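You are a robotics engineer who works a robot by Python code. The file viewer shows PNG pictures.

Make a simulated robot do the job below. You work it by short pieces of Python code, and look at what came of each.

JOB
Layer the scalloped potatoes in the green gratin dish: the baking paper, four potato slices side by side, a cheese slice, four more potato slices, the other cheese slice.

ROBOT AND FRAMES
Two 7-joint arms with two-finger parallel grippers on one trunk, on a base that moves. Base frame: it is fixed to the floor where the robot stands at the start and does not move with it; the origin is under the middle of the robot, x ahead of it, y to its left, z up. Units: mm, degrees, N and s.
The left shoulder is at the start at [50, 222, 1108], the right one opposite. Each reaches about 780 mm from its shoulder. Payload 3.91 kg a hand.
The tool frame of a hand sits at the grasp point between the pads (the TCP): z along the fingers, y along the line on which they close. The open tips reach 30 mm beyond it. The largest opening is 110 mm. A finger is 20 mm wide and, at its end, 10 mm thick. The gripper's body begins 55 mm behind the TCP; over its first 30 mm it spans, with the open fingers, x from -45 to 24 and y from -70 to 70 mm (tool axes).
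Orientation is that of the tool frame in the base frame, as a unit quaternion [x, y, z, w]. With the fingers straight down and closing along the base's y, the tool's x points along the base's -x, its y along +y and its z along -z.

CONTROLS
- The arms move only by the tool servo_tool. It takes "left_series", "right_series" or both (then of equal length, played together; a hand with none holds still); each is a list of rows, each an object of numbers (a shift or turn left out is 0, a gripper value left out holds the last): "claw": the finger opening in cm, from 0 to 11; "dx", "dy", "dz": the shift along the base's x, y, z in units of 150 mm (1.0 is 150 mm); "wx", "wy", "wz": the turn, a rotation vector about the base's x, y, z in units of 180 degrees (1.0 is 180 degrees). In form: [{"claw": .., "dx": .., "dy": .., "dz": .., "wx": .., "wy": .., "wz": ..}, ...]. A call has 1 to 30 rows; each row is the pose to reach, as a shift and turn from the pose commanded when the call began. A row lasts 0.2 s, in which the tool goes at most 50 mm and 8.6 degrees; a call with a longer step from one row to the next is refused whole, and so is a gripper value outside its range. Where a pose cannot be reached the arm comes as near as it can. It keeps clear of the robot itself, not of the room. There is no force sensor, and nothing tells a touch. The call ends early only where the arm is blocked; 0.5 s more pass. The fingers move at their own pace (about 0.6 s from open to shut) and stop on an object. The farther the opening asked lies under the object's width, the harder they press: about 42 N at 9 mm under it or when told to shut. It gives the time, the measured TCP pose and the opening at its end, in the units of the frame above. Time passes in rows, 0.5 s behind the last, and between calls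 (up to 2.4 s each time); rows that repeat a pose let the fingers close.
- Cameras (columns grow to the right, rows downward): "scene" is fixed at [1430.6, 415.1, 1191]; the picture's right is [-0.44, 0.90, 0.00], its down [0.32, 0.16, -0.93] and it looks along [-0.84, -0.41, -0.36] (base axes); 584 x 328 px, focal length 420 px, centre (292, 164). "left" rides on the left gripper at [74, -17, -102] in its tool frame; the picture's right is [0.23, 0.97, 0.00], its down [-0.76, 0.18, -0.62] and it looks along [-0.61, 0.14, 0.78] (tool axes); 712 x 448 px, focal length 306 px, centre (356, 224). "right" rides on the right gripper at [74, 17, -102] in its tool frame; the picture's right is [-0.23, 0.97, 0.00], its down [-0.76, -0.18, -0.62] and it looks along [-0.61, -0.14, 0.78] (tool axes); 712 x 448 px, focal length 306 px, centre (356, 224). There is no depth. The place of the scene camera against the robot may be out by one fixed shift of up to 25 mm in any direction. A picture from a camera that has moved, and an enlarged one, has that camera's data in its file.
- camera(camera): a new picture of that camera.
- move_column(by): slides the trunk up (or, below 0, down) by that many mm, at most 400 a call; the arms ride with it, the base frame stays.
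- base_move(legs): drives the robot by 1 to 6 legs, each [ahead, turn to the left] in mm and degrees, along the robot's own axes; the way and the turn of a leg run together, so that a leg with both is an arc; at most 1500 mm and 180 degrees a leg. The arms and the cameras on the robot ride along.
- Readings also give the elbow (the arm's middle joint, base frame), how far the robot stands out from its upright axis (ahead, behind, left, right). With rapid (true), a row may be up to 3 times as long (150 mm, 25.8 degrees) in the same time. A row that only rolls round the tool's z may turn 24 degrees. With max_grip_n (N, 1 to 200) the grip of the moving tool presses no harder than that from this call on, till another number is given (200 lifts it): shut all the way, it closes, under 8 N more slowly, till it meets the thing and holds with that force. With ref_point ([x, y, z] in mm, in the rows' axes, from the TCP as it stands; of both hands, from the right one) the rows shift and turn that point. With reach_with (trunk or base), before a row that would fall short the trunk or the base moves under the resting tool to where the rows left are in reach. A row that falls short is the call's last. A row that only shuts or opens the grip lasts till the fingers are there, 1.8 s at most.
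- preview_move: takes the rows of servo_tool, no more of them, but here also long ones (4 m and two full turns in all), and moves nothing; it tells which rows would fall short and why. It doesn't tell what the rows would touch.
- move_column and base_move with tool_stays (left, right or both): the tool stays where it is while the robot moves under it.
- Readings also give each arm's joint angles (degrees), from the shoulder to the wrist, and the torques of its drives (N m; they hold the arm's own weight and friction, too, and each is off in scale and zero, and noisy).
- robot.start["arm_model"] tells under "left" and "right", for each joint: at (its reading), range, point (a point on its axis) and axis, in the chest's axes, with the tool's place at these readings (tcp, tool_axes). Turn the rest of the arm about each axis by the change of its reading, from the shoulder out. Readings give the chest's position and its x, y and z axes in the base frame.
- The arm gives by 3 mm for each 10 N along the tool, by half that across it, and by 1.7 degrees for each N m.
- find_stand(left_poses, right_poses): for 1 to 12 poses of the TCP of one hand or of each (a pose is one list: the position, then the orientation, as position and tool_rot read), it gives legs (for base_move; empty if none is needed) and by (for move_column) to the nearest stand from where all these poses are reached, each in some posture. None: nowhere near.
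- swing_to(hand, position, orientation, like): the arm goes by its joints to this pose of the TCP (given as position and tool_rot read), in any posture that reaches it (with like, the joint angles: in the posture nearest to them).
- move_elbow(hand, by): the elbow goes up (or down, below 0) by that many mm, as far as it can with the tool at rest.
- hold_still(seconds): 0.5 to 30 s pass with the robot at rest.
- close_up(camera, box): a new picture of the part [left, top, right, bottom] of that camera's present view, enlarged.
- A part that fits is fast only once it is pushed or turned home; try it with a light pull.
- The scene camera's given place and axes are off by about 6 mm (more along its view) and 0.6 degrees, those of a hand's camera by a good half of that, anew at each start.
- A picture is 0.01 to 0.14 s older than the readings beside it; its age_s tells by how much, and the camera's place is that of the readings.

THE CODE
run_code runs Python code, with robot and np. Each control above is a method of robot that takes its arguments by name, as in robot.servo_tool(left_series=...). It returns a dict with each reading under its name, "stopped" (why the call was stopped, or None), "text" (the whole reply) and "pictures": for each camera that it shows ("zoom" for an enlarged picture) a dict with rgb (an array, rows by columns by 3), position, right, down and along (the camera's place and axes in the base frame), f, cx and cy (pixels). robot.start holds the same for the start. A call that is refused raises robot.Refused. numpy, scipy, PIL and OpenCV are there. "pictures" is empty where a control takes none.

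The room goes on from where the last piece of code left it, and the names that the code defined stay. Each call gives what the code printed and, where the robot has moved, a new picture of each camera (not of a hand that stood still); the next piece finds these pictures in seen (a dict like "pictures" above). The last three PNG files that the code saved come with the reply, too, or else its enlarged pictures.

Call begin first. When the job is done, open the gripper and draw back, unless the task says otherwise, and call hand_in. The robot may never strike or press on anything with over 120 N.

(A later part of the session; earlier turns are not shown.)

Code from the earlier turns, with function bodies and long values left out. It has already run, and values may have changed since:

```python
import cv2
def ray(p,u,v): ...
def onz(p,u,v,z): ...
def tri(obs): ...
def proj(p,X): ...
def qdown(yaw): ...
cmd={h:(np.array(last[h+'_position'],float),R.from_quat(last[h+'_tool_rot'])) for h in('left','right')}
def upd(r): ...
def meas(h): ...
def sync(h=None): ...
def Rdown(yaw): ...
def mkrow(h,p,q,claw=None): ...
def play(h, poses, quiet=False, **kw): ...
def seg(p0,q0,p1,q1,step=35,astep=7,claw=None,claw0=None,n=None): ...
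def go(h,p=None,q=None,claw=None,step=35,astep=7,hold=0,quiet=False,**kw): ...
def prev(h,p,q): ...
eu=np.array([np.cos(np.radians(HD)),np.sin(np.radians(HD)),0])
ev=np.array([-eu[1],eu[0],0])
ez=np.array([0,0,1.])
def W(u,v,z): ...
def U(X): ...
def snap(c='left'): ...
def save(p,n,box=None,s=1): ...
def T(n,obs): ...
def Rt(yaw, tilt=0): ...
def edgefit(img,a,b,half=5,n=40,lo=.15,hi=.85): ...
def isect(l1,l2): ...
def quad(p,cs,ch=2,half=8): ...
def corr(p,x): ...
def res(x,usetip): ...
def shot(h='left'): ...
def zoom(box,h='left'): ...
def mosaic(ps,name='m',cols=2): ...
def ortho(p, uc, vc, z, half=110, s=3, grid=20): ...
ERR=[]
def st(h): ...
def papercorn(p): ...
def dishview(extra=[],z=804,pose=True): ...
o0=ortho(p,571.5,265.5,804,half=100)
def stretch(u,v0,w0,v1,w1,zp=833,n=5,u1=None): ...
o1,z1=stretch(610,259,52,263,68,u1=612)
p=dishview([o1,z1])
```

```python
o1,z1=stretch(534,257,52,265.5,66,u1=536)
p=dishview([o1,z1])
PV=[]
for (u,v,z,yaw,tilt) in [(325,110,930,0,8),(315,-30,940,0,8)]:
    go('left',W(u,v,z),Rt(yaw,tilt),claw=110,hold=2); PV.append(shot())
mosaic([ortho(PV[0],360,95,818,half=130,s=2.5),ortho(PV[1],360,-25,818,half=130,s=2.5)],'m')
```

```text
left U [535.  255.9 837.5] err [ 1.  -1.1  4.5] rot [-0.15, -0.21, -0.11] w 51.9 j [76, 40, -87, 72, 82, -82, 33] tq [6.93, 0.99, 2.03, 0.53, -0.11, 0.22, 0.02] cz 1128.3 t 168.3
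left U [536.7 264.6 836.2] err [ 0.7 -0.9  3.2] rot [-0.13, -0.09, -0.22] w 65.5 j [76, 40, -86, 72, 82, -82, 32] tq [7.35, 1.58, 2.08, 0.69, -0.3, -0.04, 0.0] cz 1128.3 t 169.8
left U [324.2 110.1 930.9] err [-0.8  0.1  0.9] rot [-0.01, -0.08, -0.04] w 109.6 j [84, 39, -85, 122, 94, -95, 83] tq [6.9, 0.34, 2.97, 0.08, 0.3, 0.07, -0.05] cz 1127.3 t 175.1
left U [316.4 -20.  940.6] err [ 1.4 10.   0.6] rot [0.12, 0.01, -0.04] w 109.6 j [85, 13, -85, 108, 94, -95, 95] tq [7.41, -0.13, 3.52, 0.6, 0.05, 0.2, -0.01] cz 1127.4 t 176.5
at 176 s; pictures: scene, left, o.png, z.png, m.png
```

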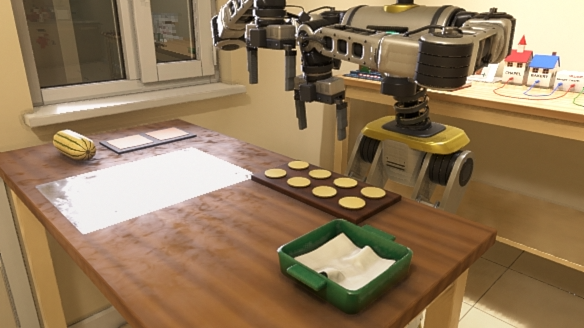

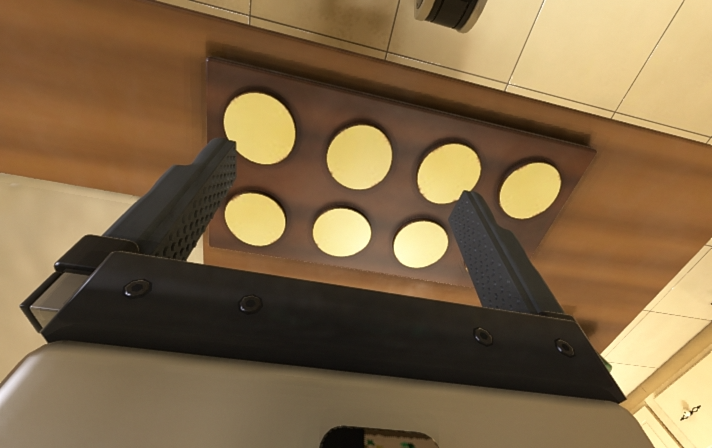

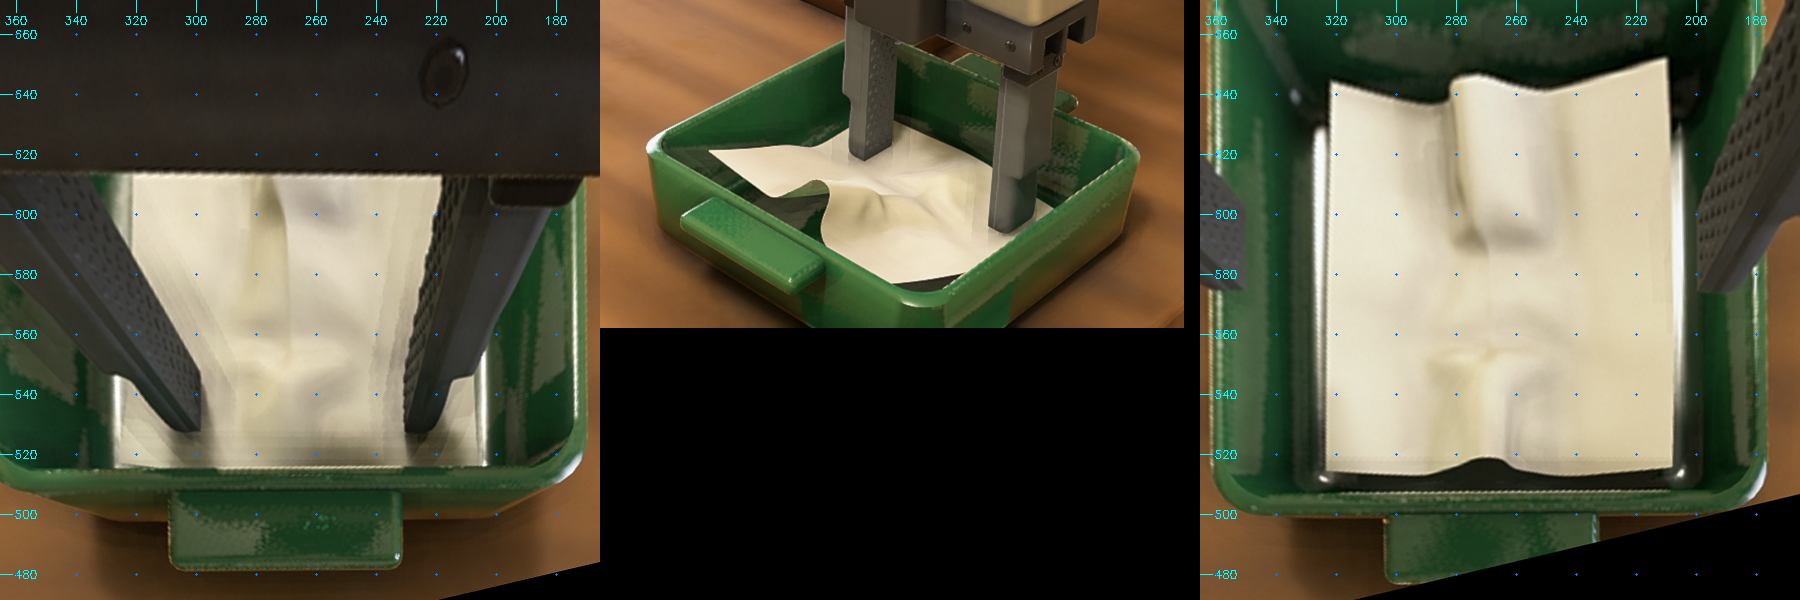

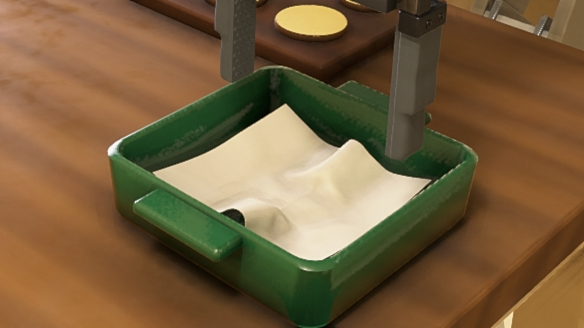

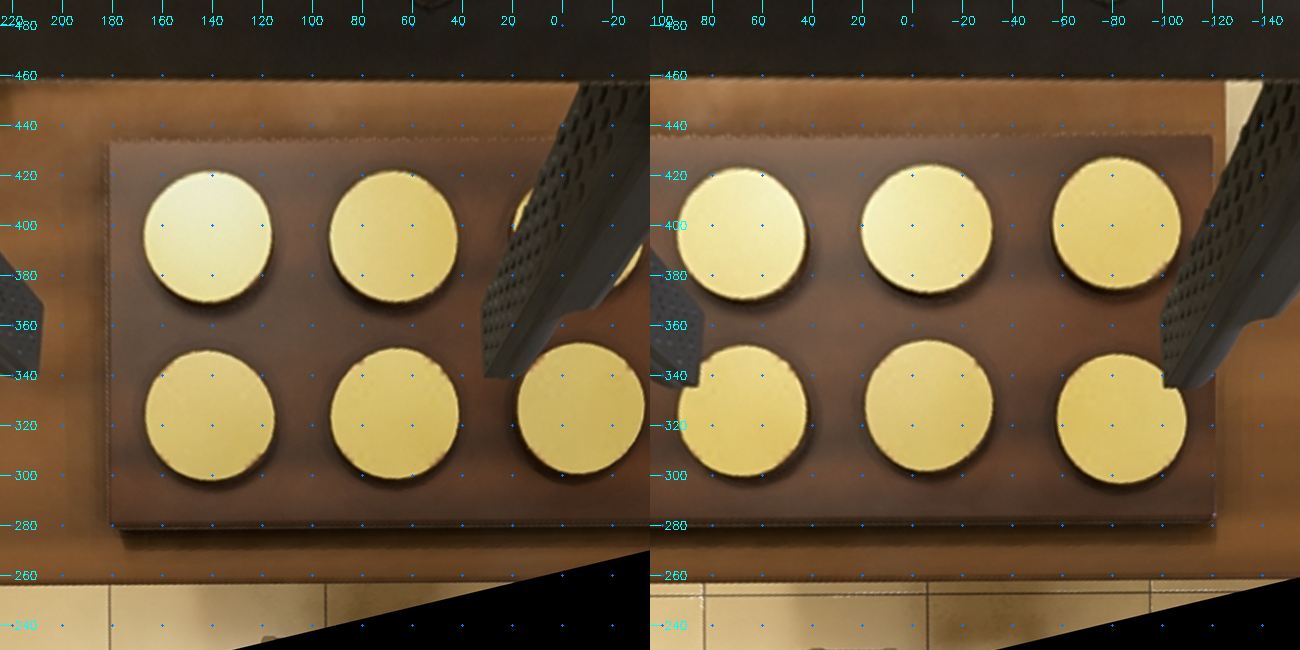

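```python
go('right',W(370,-360,1046),Rt(0))
go('left',W(330,30,950),Rt(0,8),hold=2); PV.append(shot())
def discs(p,z,uc,vc,half=170,s=3,rmin=20,rmax=30):
    im=ortho(p,uc,vc,z,half=half,s=s,grid=0).astype(int)
    m=((im[...,0]>165)&(im[...,1]>145)&(im[...,0]-im[...,2]>25)&(im[...,1]>im[...,0]*.8)).astype(np.uint8)
    m=cv2.morphologyEx(m,cv2.MORPH_OPEN,np.ones((5,5),np.uint8))
    cs,_=cv2.findContours(m,cv2.RETR_EXTERNAL,cv2.CHAIN_APPROX_NONE);out=[]
    for c in cs:
        A=cv2.contourArea(c);r=np.sqrt(A/np.pi)/s
        if rmin<r<rmax and len(c)>20:
            (x,y),(a,b),an=cv2.fitEllipse(c)
            if abs(a-b)/s<4 and abs(np.pi*a*b/4/A-1)<.01: out.append((uc+half-(y+.5)/s,vc+half-(x+.5)/s,a/s,b/s))
    return np.array(sorted(out,key=lambda t:(-round(t[1]/30),t[0])))
for p in PV: print(discs(p,818,360,30))
tp,tq=PV[-1]['tcp']
for uv in [(464.4,190.1),(477,192),(497.5,223.5),(512.8,231.4),(560,312)]:
    o,d=ray(PV[-1],*uv);o=tq.inv().apply(o-tp);d=tq.inv().apply(d);print(o+d*(9.6-o[0])/d[0])
```

```text
right U [ 371.  -359.6 1047.8] err [1.  0.4 1.8] rot [0.21, -0.15, 0.12] w 109.8 j [80, 74, -57, 111, -84, 112, -143] tq [6.29, 0.35, 4.48, -0.47, -0.01, 0.1, -0.04] cz 1130.4 t 178.5
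left U [329.7  38.2 949.2] err [-0.3  8.2 -0.8] rot [0.01, 0.03, -0.04] w 109.6 j [85, 24, -83, 113, 95, -96, 90] tq [7.97, -0.77, 3.16, 0.08, 0.28, -0.05, 0.03] cz 1130.4 t 179.3
[[323.8 141.2  50.2  51.3]
 [395.5 141.7  50.4  51.8]
 [324.5  67.   49.9  51.3]
 [395.2  67.5  50.   51.7]
 [326.7  -7.3  49.8  51.2]
 [321.3 -84.1  49.8  51.3]
 [399.3 -82.1  49.8  51.3]]
[[324.8 142.2  50.4  51.4]
 [325.3  67.6  49.1  52. ]
 [396.4  68.4  50.4  52. ]
 [327.9  -6.4  50.   51.5]
 [398.6  -5.9  50.3  51.8]
 [322.3 -83.3  49.3  51.9]
 [400.6 -81.6  50.2  51.5]]
[[323.3 140.7  50.   50.9]
 [324.   66.8  49.6  51.1]
 [394.4  67.3  49.8  51.5]
 [326.3  -7.1  49.5  51. ]
 [396.4  -6.5  49.7  51.2]
 [320.8 -83.7  49.6  51.1]]
[ 9.6 56.6 31. ]
[ 9.6 63.8 31.9]
[ 9.6 64.8  6.2]
[ 9.6 70.5  2.3]
[  9.6  68.6 -39.4]
at 179 s; pictures: scene, right, left
```

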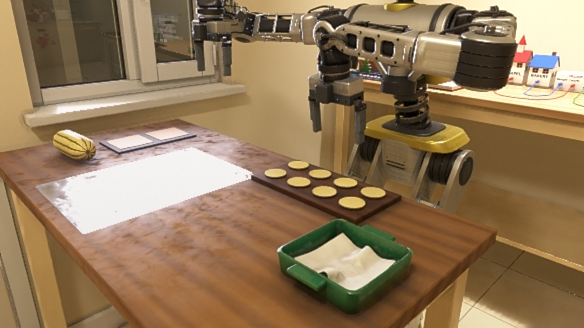

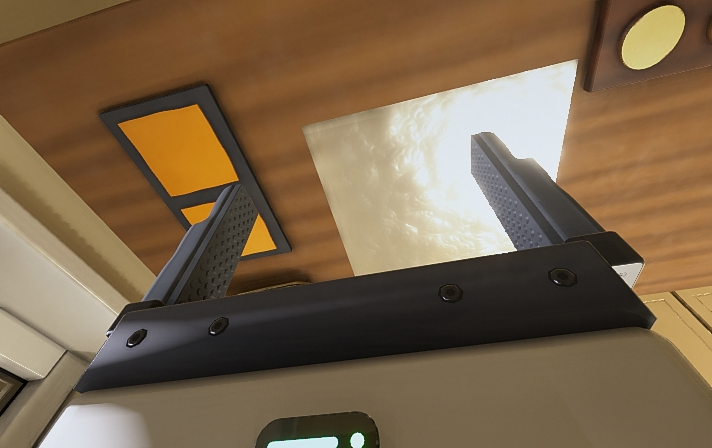

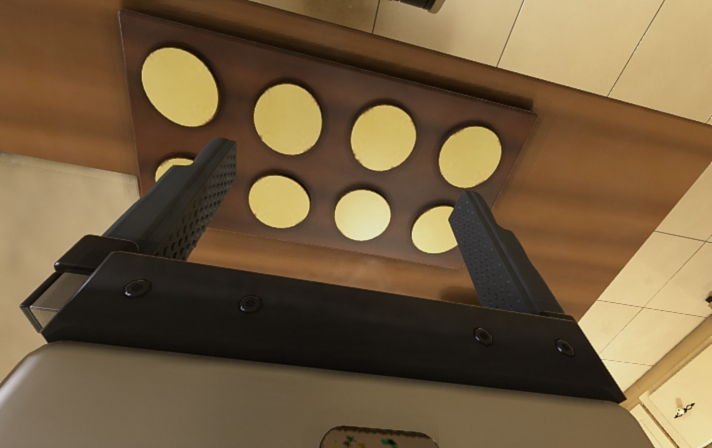

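```python
def trim(h,n=3,zonly=False,noz=False):
    e=np.mean([x[1] for x in ERR if x[0]==h][-n:],axis=0)
    if noz: e[2]=0
    cmd[h]=(cmd[h][0]+eu*e[0]+ev*e[1]+ez*e[2],cmd[h][1]); print('trim',e)
cmd['left']=(cmd['left'][0]+ev*9,cmd['left'][1])
POT=[(395.3,141.6),(323.9,141.3),(395.2,67.7),(324.6,67.1),(397.5,-6.4),(327,-7),(399.6,-82),(321.5,-83.7)]
u,v=POT[0]
go('left',W(u,v,900),Rt(45),claw=64,hold=1)
go('left',W(u,v,862),step=12,hold=1)
p=shot(); print(discs(p,818,u,v,half=120))
go('left',W(u,v,853),step=5,hold=1)
p=shot(); mosaic([ortho(p,u,v,818,half=60,s=5,grid=10)],'o',1)
```

```text
left U [395.5 143.  899.7] err [ 0.2  1.4 -0.3] rot [-0.03, 0.11, -0.01] w 79.6 j [80, 43, -87, 113, 82, -90, 115] tq [7.46, 0.15, 3.28, 0.85, -0.1, 0.03, 0.04] cz 1131.9 t 181.4
left U [394.8 143.6 859.8] err [-0.5  2.  -2.2] rot [-0.03, 0.11, 0.13] w 64.5 j [76, 42, -89, 112, 77, -86, 115] tq [7.49, 0.84, 3.23, 1.12, -0.06, 0.15, -0.02] cz 1131.9 t 182.6
[[395.4 142.4  49.4  50.8]]
left U [395.4 141.9 851.1] err [ 0.1  0.3 -1.9] rot [-0.03, 0.11, 0.13] w 64.5 j [75, 42, -90, 111, 76, -85, 115] tq [7.75, 0.89, 3.34, 1.31, 0.02, 0.03, 0.03] cz 1131.9 t 183.6
at 184 s; pictures: scene, left, o.png
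```

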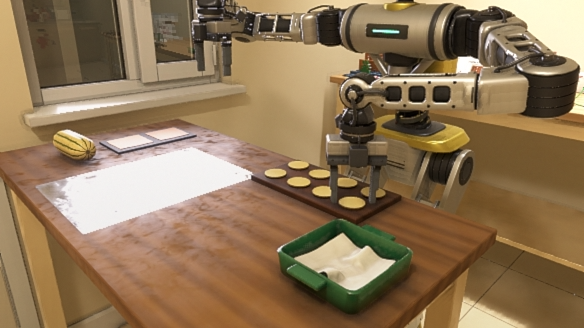

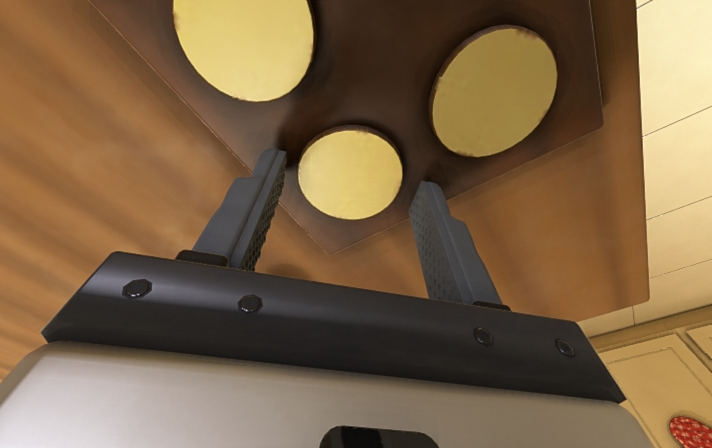

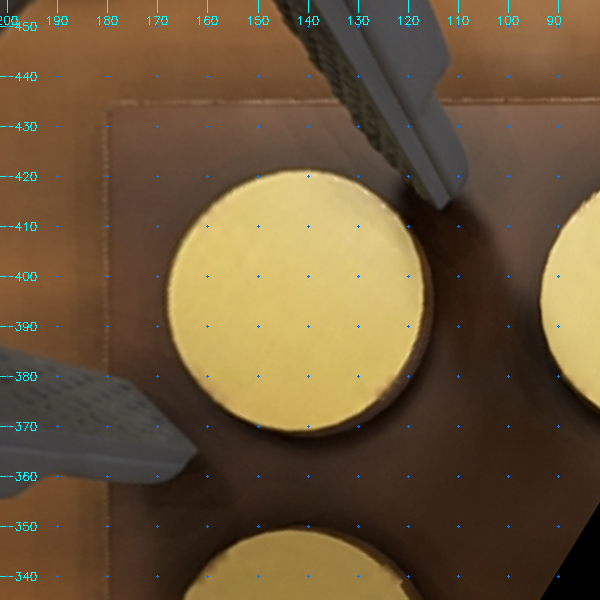

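```python
trim('left',3)
for zz in (849,847,846,845,844,843,842,841):
    go('left',W(u,v,zz),hold=1)
    if U(meas('left')[0])[2]-zz>2.2: break
```

```text
trim [-0.1  1.2 -1.5]
left U [395.1 142.5 849.9] err [-0.2  0.9  0.9] rot [-0.11, -0.03, 0.24] w 64.5 j [75, 42, -90, 111, 76, -85, 115] tq [7.31, -0.06, 3.14, 1.35, -0.08, 0.17, 0.02] cz 1131.9 t 184.1
left U [395.2 140.7 849. ] err [-0.1 -0.9  2. ] rot [-0.14, 0.09, 0.24] w 64.5 j [75, 42, -90, 111, 76, -85, 115] tq [7.4, 0.09, 3.14, 0.95, -0.11, 0.17, 0.01] cz 1131.9 t 184.7
left U [396.2 141.1 846.1] err [ 0.9 -0.5  0.1] rot [-0.14, 0.09, 0.24] w 64.5 j [74, 41, -90, 110, 76, -85, 115] tq [7.53, 0.11, 3.2, 1.14, -0.07, 0.16, -0.02] cz 1131.9 t 185.1
left U [396.2 141.  846.3] err [ 0.9 -0.6  1.3] rot [-0.14, 0.09, 0.24] w 64.5 j [74, 41, -90, 110, 76, -85, 115] tq [7.39, -0.1, 3.12, 0.98, -0.09, 0.17, -0.02] cz 1131.9 t 185.6
left U [395.8 141.  843.7] err [ 0.5 -0.6 -0.3] rot [-0.14, 0.09, 0.24] w 64.5 j [74, 41, -90, 110, 75, -84, 115] tq [7.44, 0.11, 3.01, 0.99, -0.11, 0.15, -0.05] cz 1131.9 t 186.1
left U [395.6 140.8 843.3] err [ 0.3 -0.8  0.3] rot [-0.14, 0.09, 0.24] w 64.5 j [74, 41, -90, 110, 75, -84, 115] tq [7.31, 0.03, 2.92, 1.03, 0.0, 0.06, -0.01] cz 1131.9 t 186.6
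left U [395.6 140.7 843.3] err [ 0.3 -0.9  1.3] rot [-0.11, -0.03, 0.24] w 64.5 j [74, 41, -90, 110, 75, -84, 115] tq [7.09, 0.29, 2.76, 0.97, 0.01, 0.18, 0.0] cz 1131.9 t 187.1
left U [395.6 140.7 843.3] err [ 0.3 -0.9  2.3] rot [-0.11, -0.03, 0.24] w 64.5 j [74, 41, -90, 110, 75, -84, 115] tq [6.59, 0.31, 2.43, 1.06, -0.11, 0.3, 0.02] cz 1131.9 t 187.6
at 188 s; pictures: scene, left
```

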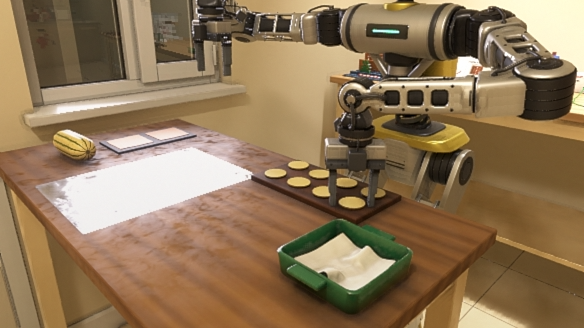

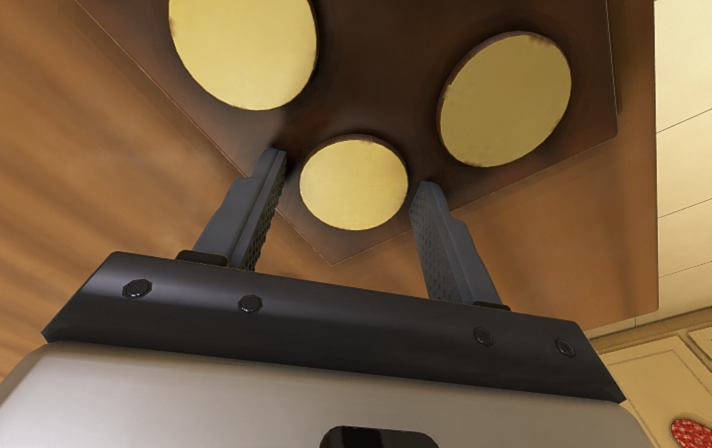

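```python
go('left',W(u,v+.5,844.0),hold=1,quiet=True)
p0,q0=cmd['left']
play('left',[(p0,q0,0)]*2,max_grip_n=8)
go('left',W(u,v+.5,865),step=5,hold=1)
z1=robot.close_up(camera='scene',box=[315,170,395,225]); z=zoom([260,100,450,260])
```

```text
left U [395.1 140.5 844.5] err [-0.2 -1.6  0.5] rot [0.0, -0.0, 0.24] w 49.3 j [74, 41, -90, 110, 75, -85, 115] tq [7.49, 0.58, 3.17, 1.18, 0.0, 0.08, 0.01] cz 1131.9 t 190.0
left U [395.7 141.9 866.8] err [ 0.4 -0.2  1.8] rot [-0.03, 0.11, 0.24] w 49.9 j [77, 42, -90, 112, 78, -86, 115] tq [7.67, 0.67, 3.21, 1.06, 0.09, -0.04, -0.05] cz 1131.6 t 191.3
at 191 s; pictures: scene, left, 249_zoom.png, 250_zoom.png
```

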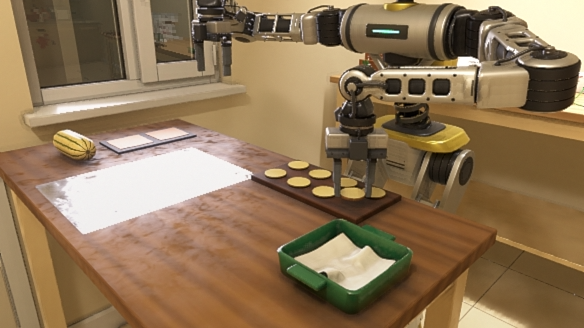

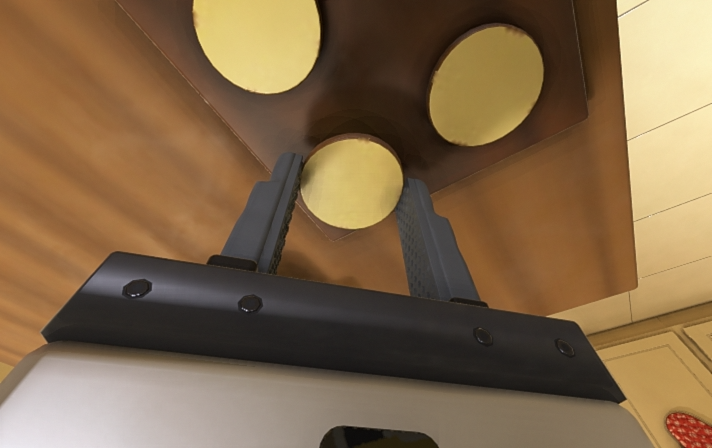

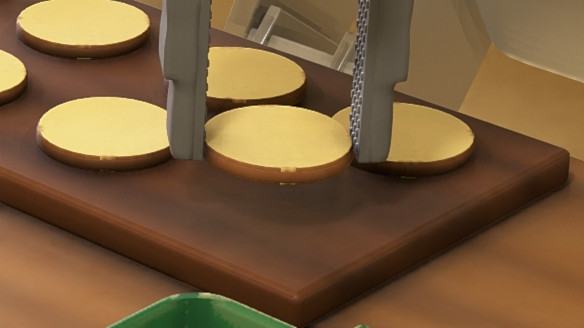

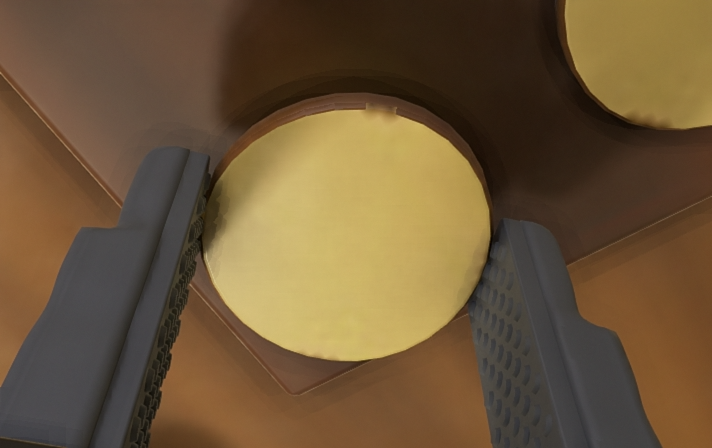

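```python
Q={'FR':(599.5,237.5),'FL':(599.5,293.5),'NR':(543.5,237.5),'NL':(543.5,293.5)}
def szoom(box=[285,205,405,300]): return robot.close_up(camera='scene',box=box)['pictures']['zoom']['rgb']
go('left',W(u,v,900),step=15,quiet=True)
uu,vv=Q['FR']
go('left',W(uu,vv,895),step=25,hold=1)
go('left',W(uu,vv,862),step=8,hold=1)
p=shot(); o0=ortho(p,571.5,265.5,839,half=100); s0=szoom()
go('left',W(uu,vv,845),step=4,quiet=True)
go('left',W(uu,vv,839),step=2,hold=1)
p=shot(); o1=ortho(p,571.5,265.5,810,half=100); s1=szoom()
mosaic([o0,o1,s0,s1],'o')
```

```text
left U [602.  238.4 896.9] err [2.5 0.9 1.9] rot [-0.11, -0.03, 0.24] w 49.9 j [83, 25, -84, 47, 83, -88, 67] tq [10.99, 0.38, 2.31, 0.89, -0.01, 0.15, 0.01] cz 1133.7 t 195.0
left U [599.5 236.8 863.5] err [-0.  -0.7  1.5] rot [0.0, -0.0, 0.24] w 49.9 j [79, 24, -84, 46, 82, -84, 67] tq [10.3, 0.97, 2.17, 0.92, -0.07, 0.15, -0.02] cz 1133.7 t 196.4
left U [599.2 236.4 838.8] err [-0.3 -1.1 -0.2] rot [-0.03, 0.11, 0.24] w 49.9 j [77, 23, -84, 43, 81, -82, 66] tq [10.43, -0.05, 2.13, 0.39, -0.07, 0.13, -0.06] cz 1133.7 t 198.8
at 199 s; pictures: scene, left, o.png
```

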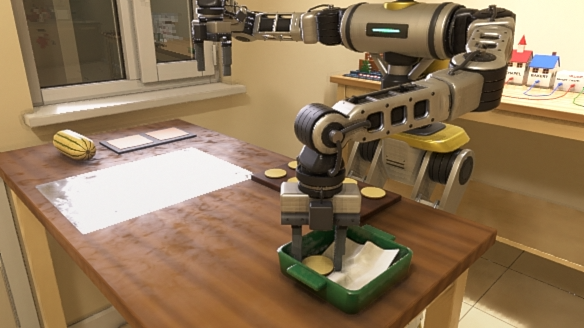

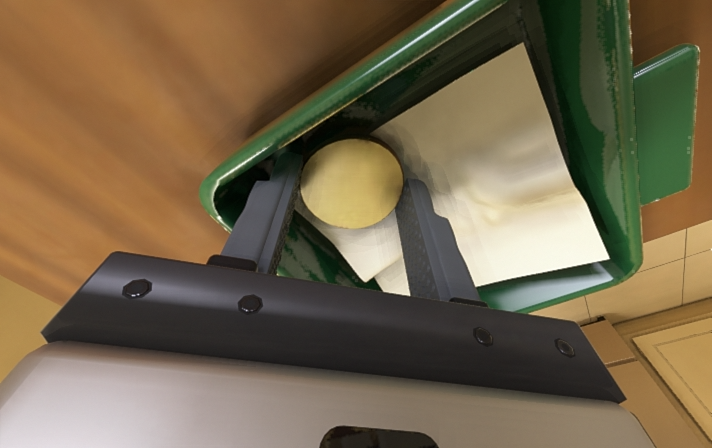

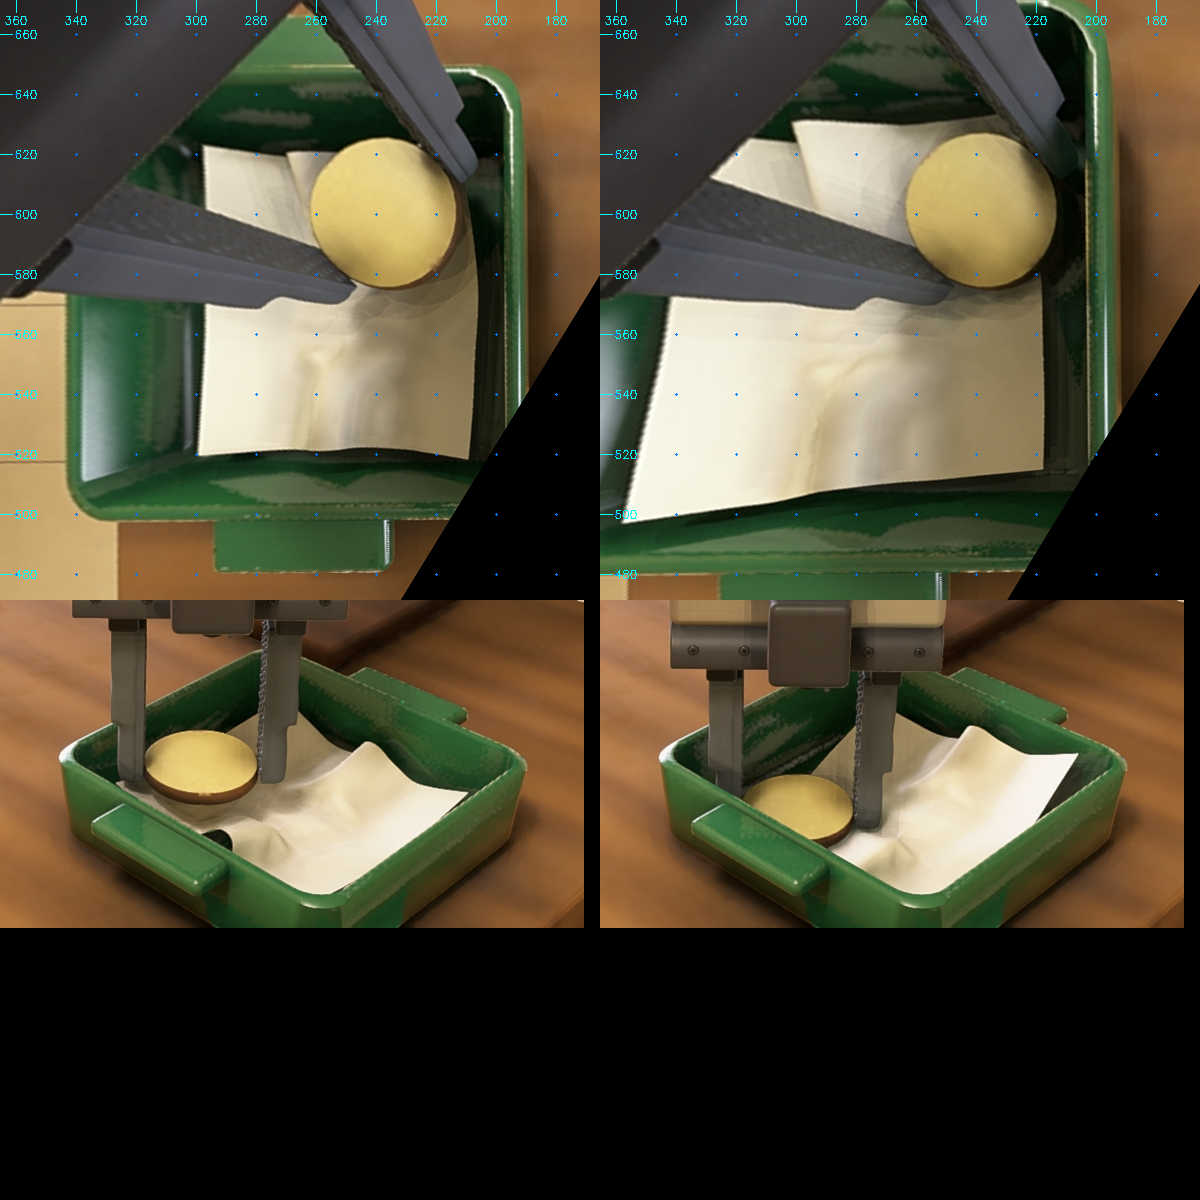

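```python
go('left',W(uu,vv,837.3),hold=1)
p0,q0=cmd['left']
play('left',[(p0,q0,56)]*2)
go('left',W(uu,vv,850),step=4,quiet=True)
go('left',W(uu,vv,890),step=10,quiet=True)
p=dishview(z=808)
```

```text
left U [600.  237.3 839.3] err [ 0.5 -0.2  2. ] rot [0.0, -0.0, 0.24] w 49.9 j [77, 23, -84, 43, 81, -82, 66] tq [10.29, -0.07, 2.04, 0.57, -0.02, 0.21, -0.07] cz 1133.7 t 199.6
left U [599.9 237.2 839. ] err [ 0.4 -0.3  1.7] rot [0.0, -0.0, 0.24] w 58.0 j [77, 23, -84, 43, 81, -82, 66] tq [10.67, 0.42, 2.0, 0.61, -0.01, 0.06, 0.0] cz 1133.7 t 200.6
at 206 s; pictures: scene, left, o.png, z.png
```

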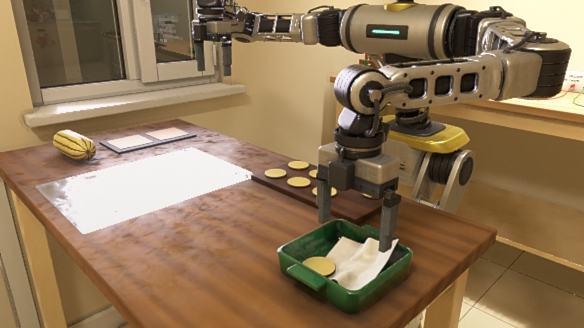

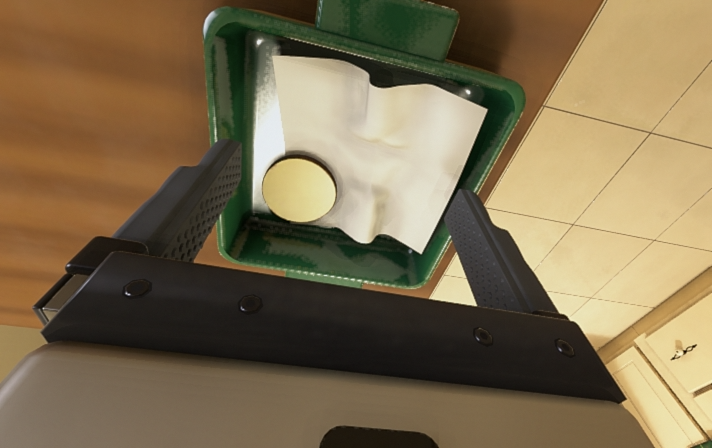

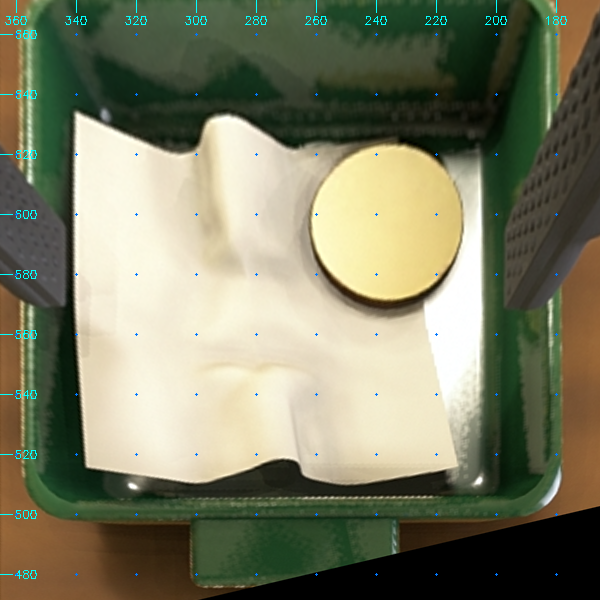

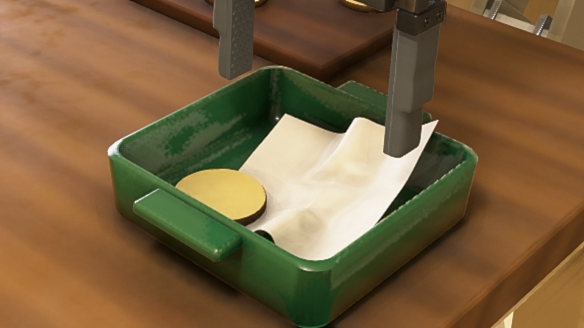

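```python
def discs(p,z,uc,vc,half=170,s=3,rmin=20,rmax=30,sat=60):
    im=ortho(p,uc,vc,z,half=half,s=s,grid=0).astype(int)
    m=((im[...,0]>130)&(im[...,1]>110)&(im[...,0]-im[...,2]>sat)&(im[...,1]>im[...,0]*.78)).astype(np.uint8)
    m=cv2.morphologyEx(m,cv2.MORPH_OPEN,np.ones((7,7),np.uint8))
    cs,_=cv2.findContours(m,cv2.RETR_EXTERNAL,cv2.CHAIN_APPROX_NONE);out=[]
    for c in cs:
        A=cv2.contourArea(c);r=np.sqrt(A/np.pi)/s
        if rmin<r<rmax and len(c)>20:
            (x,y),(a,b),an=cv2.fitEllipse(c)
            if abs(a-b)/s<6 and abs(np.pi*a*b/4/A-1)<.02: out.append((uc+half-(y+.5)/s,vc+half-(x+.5)/s,a/s,b/s))
    return np.array(sorted(out,key=lambda t:(-round(t[1]/30),t[0])))
go('left',W(597,237,885),Rt(45),claw=59,step=15,hold=3)
p=shot(); print(discs(p,811,571,265,half=80)); mosaic([ortho(p,590,245,811,half=60,s=5,grid=10)],'o',1)
```

```text
left U [596.5 235.2 885.3] err [-0.5 -1.8  0.3] rot [0.31, 0.19, -0.34] w 68.9 j [83, 25, -87, 49, 85, -87, 68] tq [10.62, 0.28, 2.46, 0.7, 0.07, 0.01, -0.05] cz 1126.5 t 208.6
[[597.6 236.9  50.1  51.4]]
at 209 s; pictures: scene, left, o.png
```

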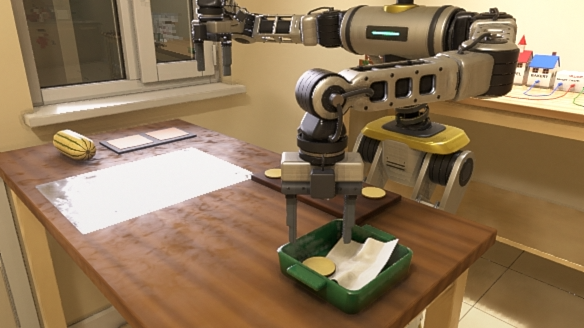

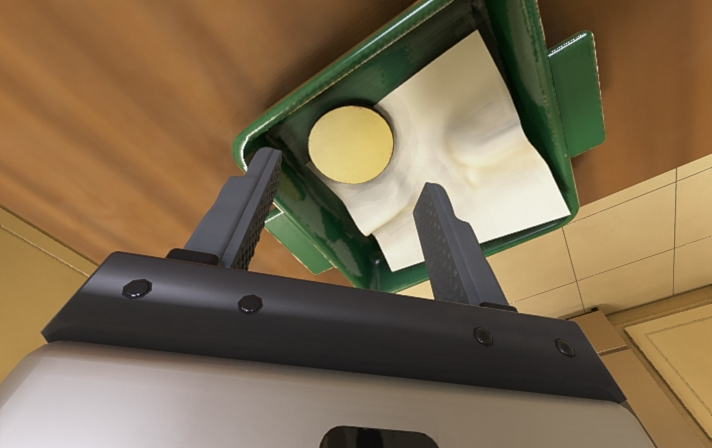

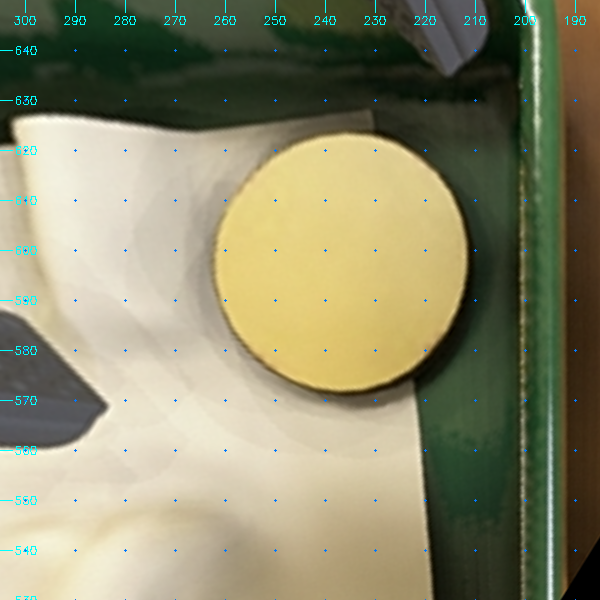

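```python
go('left',W(597.6,237.6,860),step=8,hold=2)
go('left',W(597.6,237.6,843),step=5,quiet=True)
go('left',W(597.6,237.6,837.3),step=2,hold=1)
p0,q0=cmd['left']
play('left',[(p0,q0,0)]*2,max_grip_n=8)
go('left',W(597.6,237.6,850),step=4,quiet=True)
go('left',W(597.6,237.6,895),step=10,hold=1)
s0=szoom([270,190,420,305]); mosaic([s0],'z',1)
```

```text
left U [597.7 236.7 860.9] err [ 0.1 -0.9  0.9] rot [0.29, 0.3, -0.12] w 60.2 j [81, 24, -87, 46, 84, -84, 67] tq [11.07, 0.77, 2.16, 0.73, -0.03, 0.01, 0.02] cz 1126.5 t 210.2
left U [598.2 237.1 837.6] err [ 0.6 -0.5  0.3] rot [0.26, 0.41, -0.12] w 58.3 j [78, 23, -86, 44, 83, -82, 66] tq [10.6, 0.7, 2.03, 0.63, 0.0, 0.0, -0.02] cz 1126.5 t 213.0
left U [598.1 237.2 837.5] err [ 0.5 -0.4  0.2] rot [0.26, 0.41, -0.12] w 49.5 j [78, 23, -86, 44, 83, -82, 66] tq [10.76, 0.26, 2.04, 0.53, -0.01, 0.05, 0.01] cz 1126.5 t 214.6
left U [598.9 237.1 896.2] err [ 1.3 -0.5  1.2] rot [0.29, 0.3, -0.23] w 49.8 j [84, 25, -87, 48, 86, -88, 68] tq [10.82, -0.1, 2.38, 0.39, 0.0, -0.07, 0.03] cz 1126.7 t 217.3
at 217 s; pictures: scene, left, z.png
```

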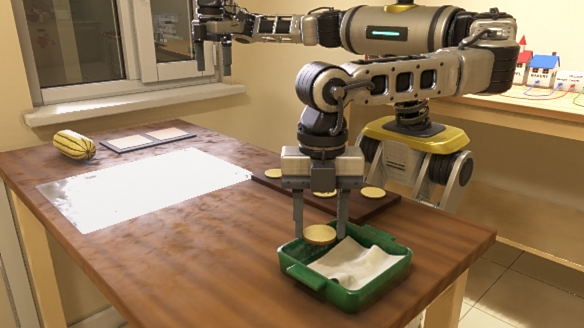

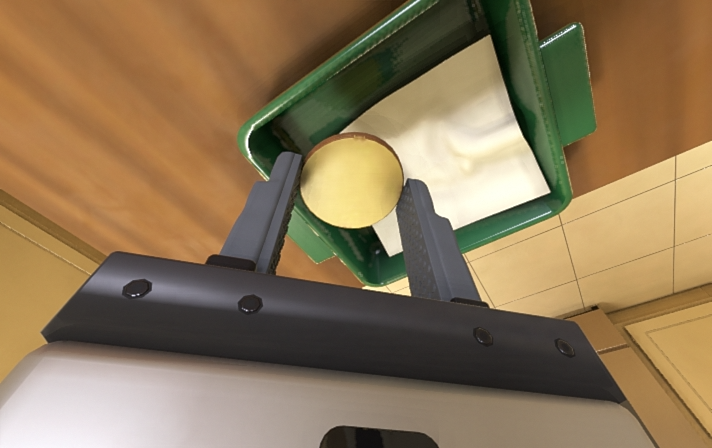

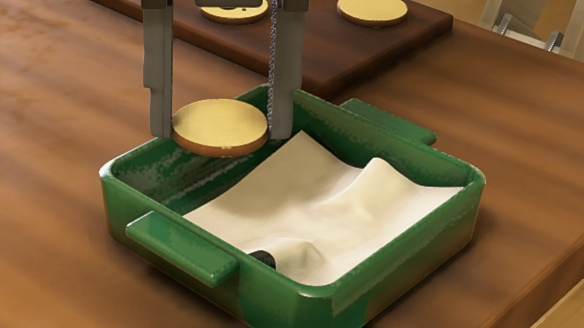

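```python
u,v=POT[0]
go('left',W(u,v,895),step=25,quiet=True)
go('left',W(u,v,852),step=9,quiet=True)
go('left',W(u,v,844.3),step=2.5,hold=1)
p0,q0=cmd['left']
play('left',[(p0,q0,62)]*2,max_grip_n=200)
go('left',W(u,v,890),step=10,quiet=True)
p=dishview()
```

```text
left U [395.1 140.9 845.7] err [-0.2 -0.7  1.4] rot [0.06, 0.25, -0.12] w 49.9 j [75, 41, -90, 110, 76, -84, 115] tq [6.95, 0.74, 2.84, 1.39, -0.06, 0.23, 0.01] cz 1129.8 t 222.0
left U [395.9 140.  844.2] err [ 0.6 -1.6 -0.1] rot [0.06, 0.25, -0.12] w 62.3 j [75, 41, -91, 110, 76, -84, 115] tq [7.77, -0.02, 3.25, 1.16, 0.02, 0.04, -0.02] cz 1129.8 t 222.8
at 228 s; pictures: scene, left, o.png, z.png
```

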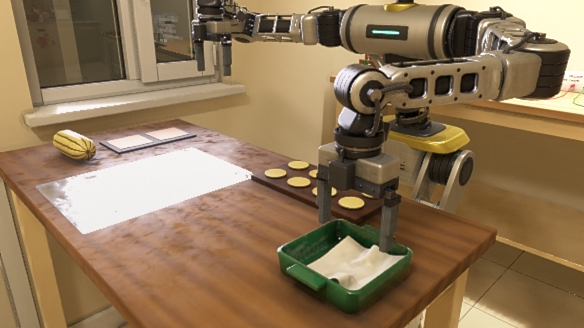

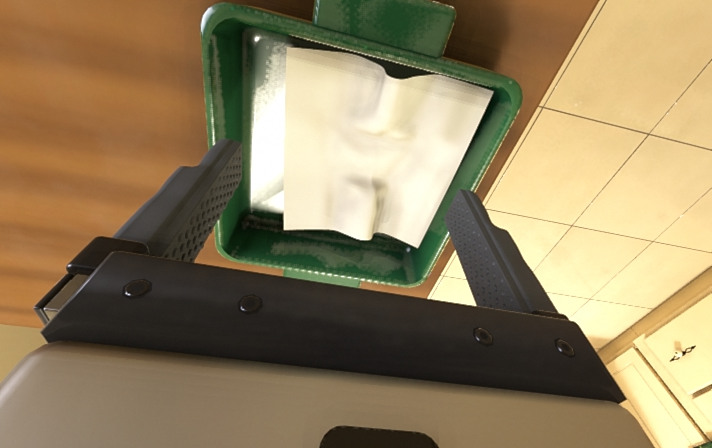

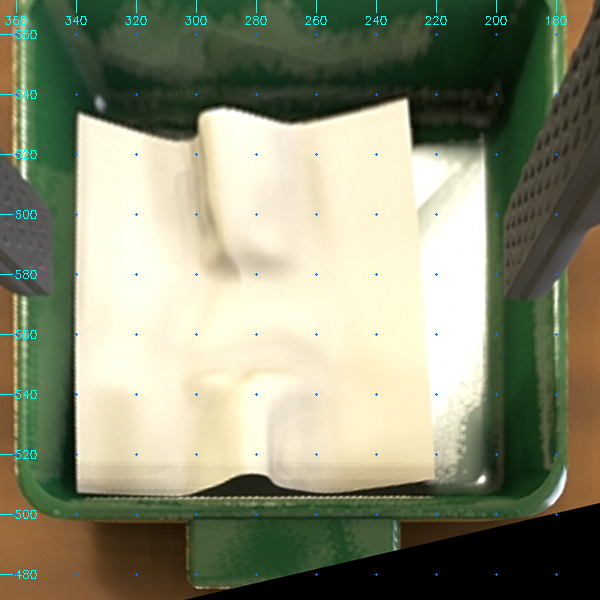

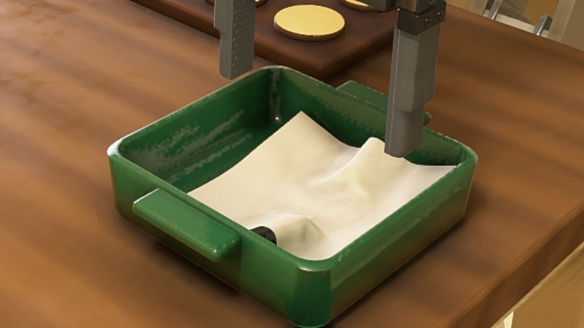

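```python
go('left',W(566,282,870),Rt(2),claw=56,step=12,hold=2,quiet=True)
go('left',W(566,282,841),step=5,quiet=True)
go('left',W(566,282,835),step=2.5,hold=1)
go('left',W(571,266,835),Rt(0),step=3,hold=1)
go('left',W(571,266,868),step=5,quiet=True)
p=dishview()
```

```text
left U [566.6 281.2 837.2] err [ 0.6 -0.8  2.2] rot [0.11, -0.02, -0.13] w 56.4 j [78, 36, -88, 59, 84, -81, 26] tq [8.44, 1.35, 2.19, 0.05, -0.11, 0.06, -0.05] cz 1128.3 t 231.9
left U [569.3 265.  836.6] err [-1.7 -1.   1.6] rot [-0.02, -0.11, 0.0] w 56.4 j [78, 33, -88, 58, 84, -81, 25] tq [8.51, 0.0, 2.06, 0.72, 0.05, 0.09, 0.01] cz 1128.2 t 233.5
at 237 s; pictures: scene, o.png, z.png
```

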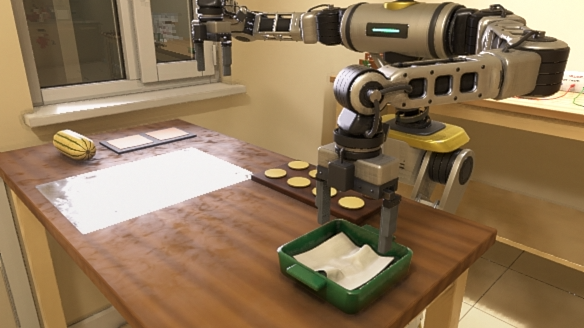

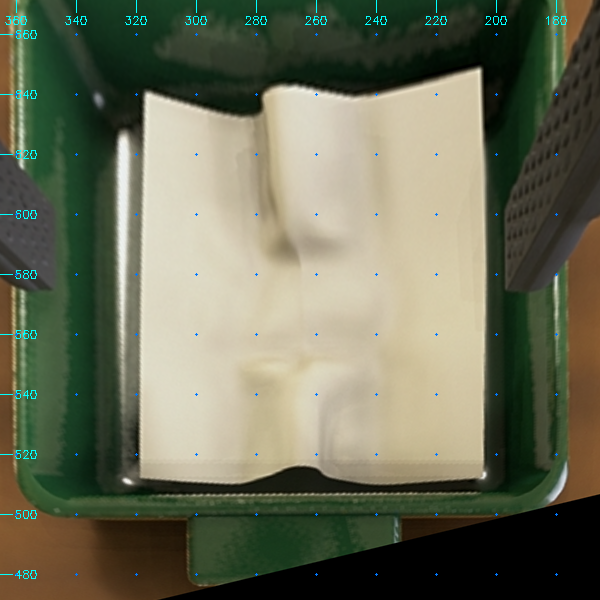

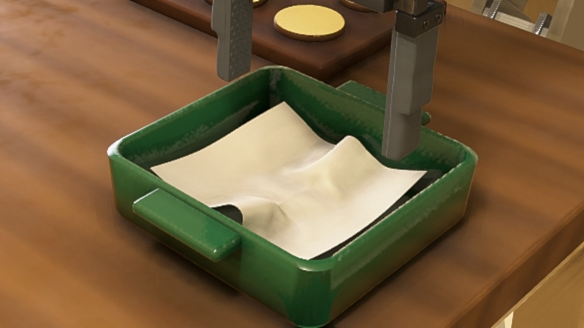

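```python
go('left',W(571,266,880),Rt(90),claw=72,step=12,hold=1,quiet=True)
go('left',W(571,266,852),step=6,quiet=True)
go('left',W(571,266,842),step=2.5,hold=1)
p=shot(); o1=ortho(p,571.5,265.5,804,half=100); s1=szoom()
go('left',W(571,266,838.5),step=1.5,hold=1)
p=shot(); o2=ortho(p,571.5,265.5,804,half=100); s2=szoom()
mosaic([o1,o2],'o'); mosaic([s1,s2],'z')
```

```text
left U [571.5 265.3 843.3] err [ 0.5 -0.7  1.3] rot [0.03, 0.16, -0.09] w 71.9 j [78, 33, -86, 58, 83, -82, 115] tq [9.42, 0.34, 2.48, 0.45, 0.0, 0.02, -0.02] cz 1128.1 t 242.9
left U [571.8 265.2 840.6] err [ 0.8 -0.8  2.1] rot [0.03, 0.16, -0.09] w 71.9 j [78, 33, -86, 58, 83, -82, 115] tq [9.46, 0.09, 2.44, 0.3, -0.07, 0.13, -0.04] cz 1128.1 t 243.8
at 244 s; pictures: scene, left, o.png, z.png
```

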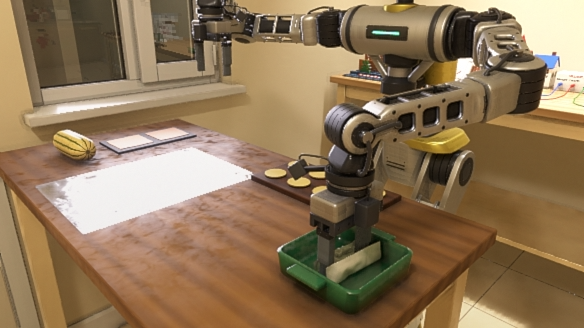

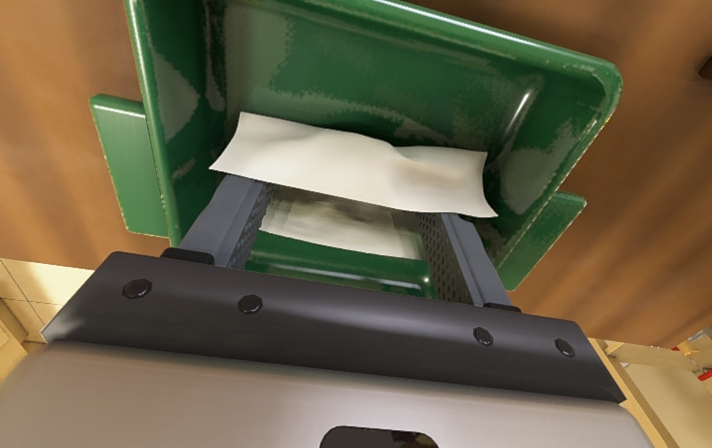

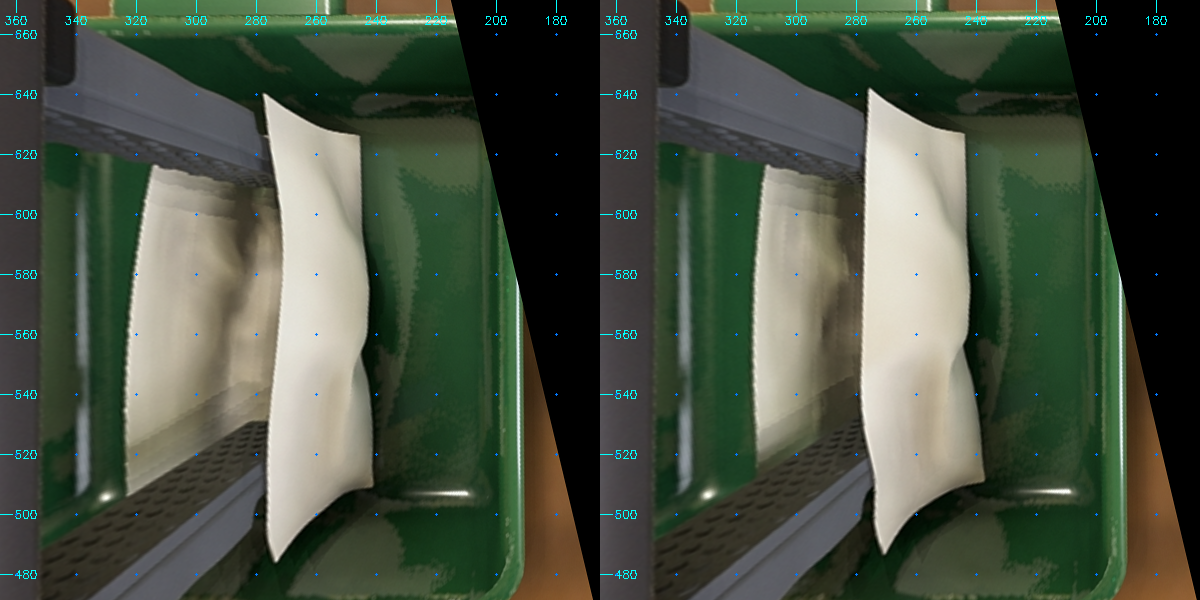

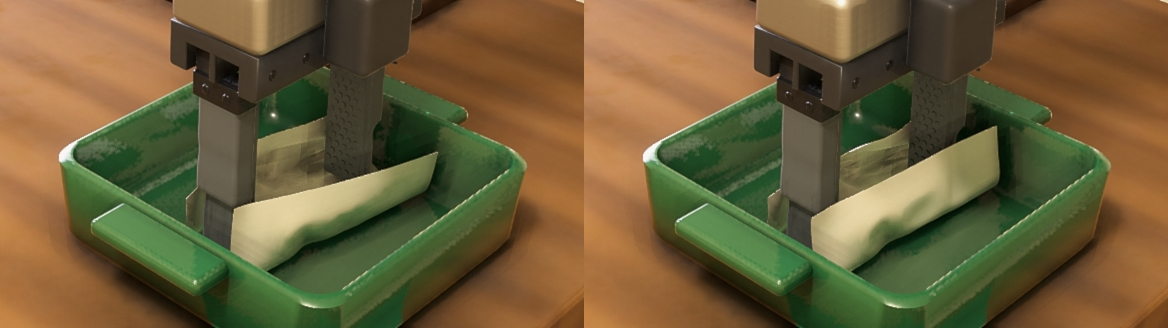

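```python
go('left',W(571,266,856),step=2,hold=2)
p=shot(); o1=ortho(p,571.5,265.5,804,half=100); s1=szoom()
go('left',W(571,266,885),step=5,hold=2)
p=shot(); o2=ortho(p,571.5,265.5,804,half=100); s2=szoom()
mosaic([o1,o2],'o'); mosaic([s1,s2],'z')
```

```text
left U [569.7 265.4 856.1] err [-1.3 -0.6  0.1] rot [0.03, 0.16, 0.0] w 71.9 j [79, 34, -86, 59, 83, -84, 115] tq [10.03, 0.49, 2.71, 0.22, -0.01, 0.07, -0.03] cz 1128.1 t 246.2
left U [571.9 264.3 886.8] err [ 0.9 -1.7  1.8] rot [0.03, 0.16, -0.09] w 71.9 j [82, 34, -84, 60, 84, -87, 116] tq [10.26, 0.78, 2.74, 0.68, -0.05, 0.01, 0.02] cz 1128.1 t 248.0
at 248 s; pictures: scene, left, o.png, z.png
```

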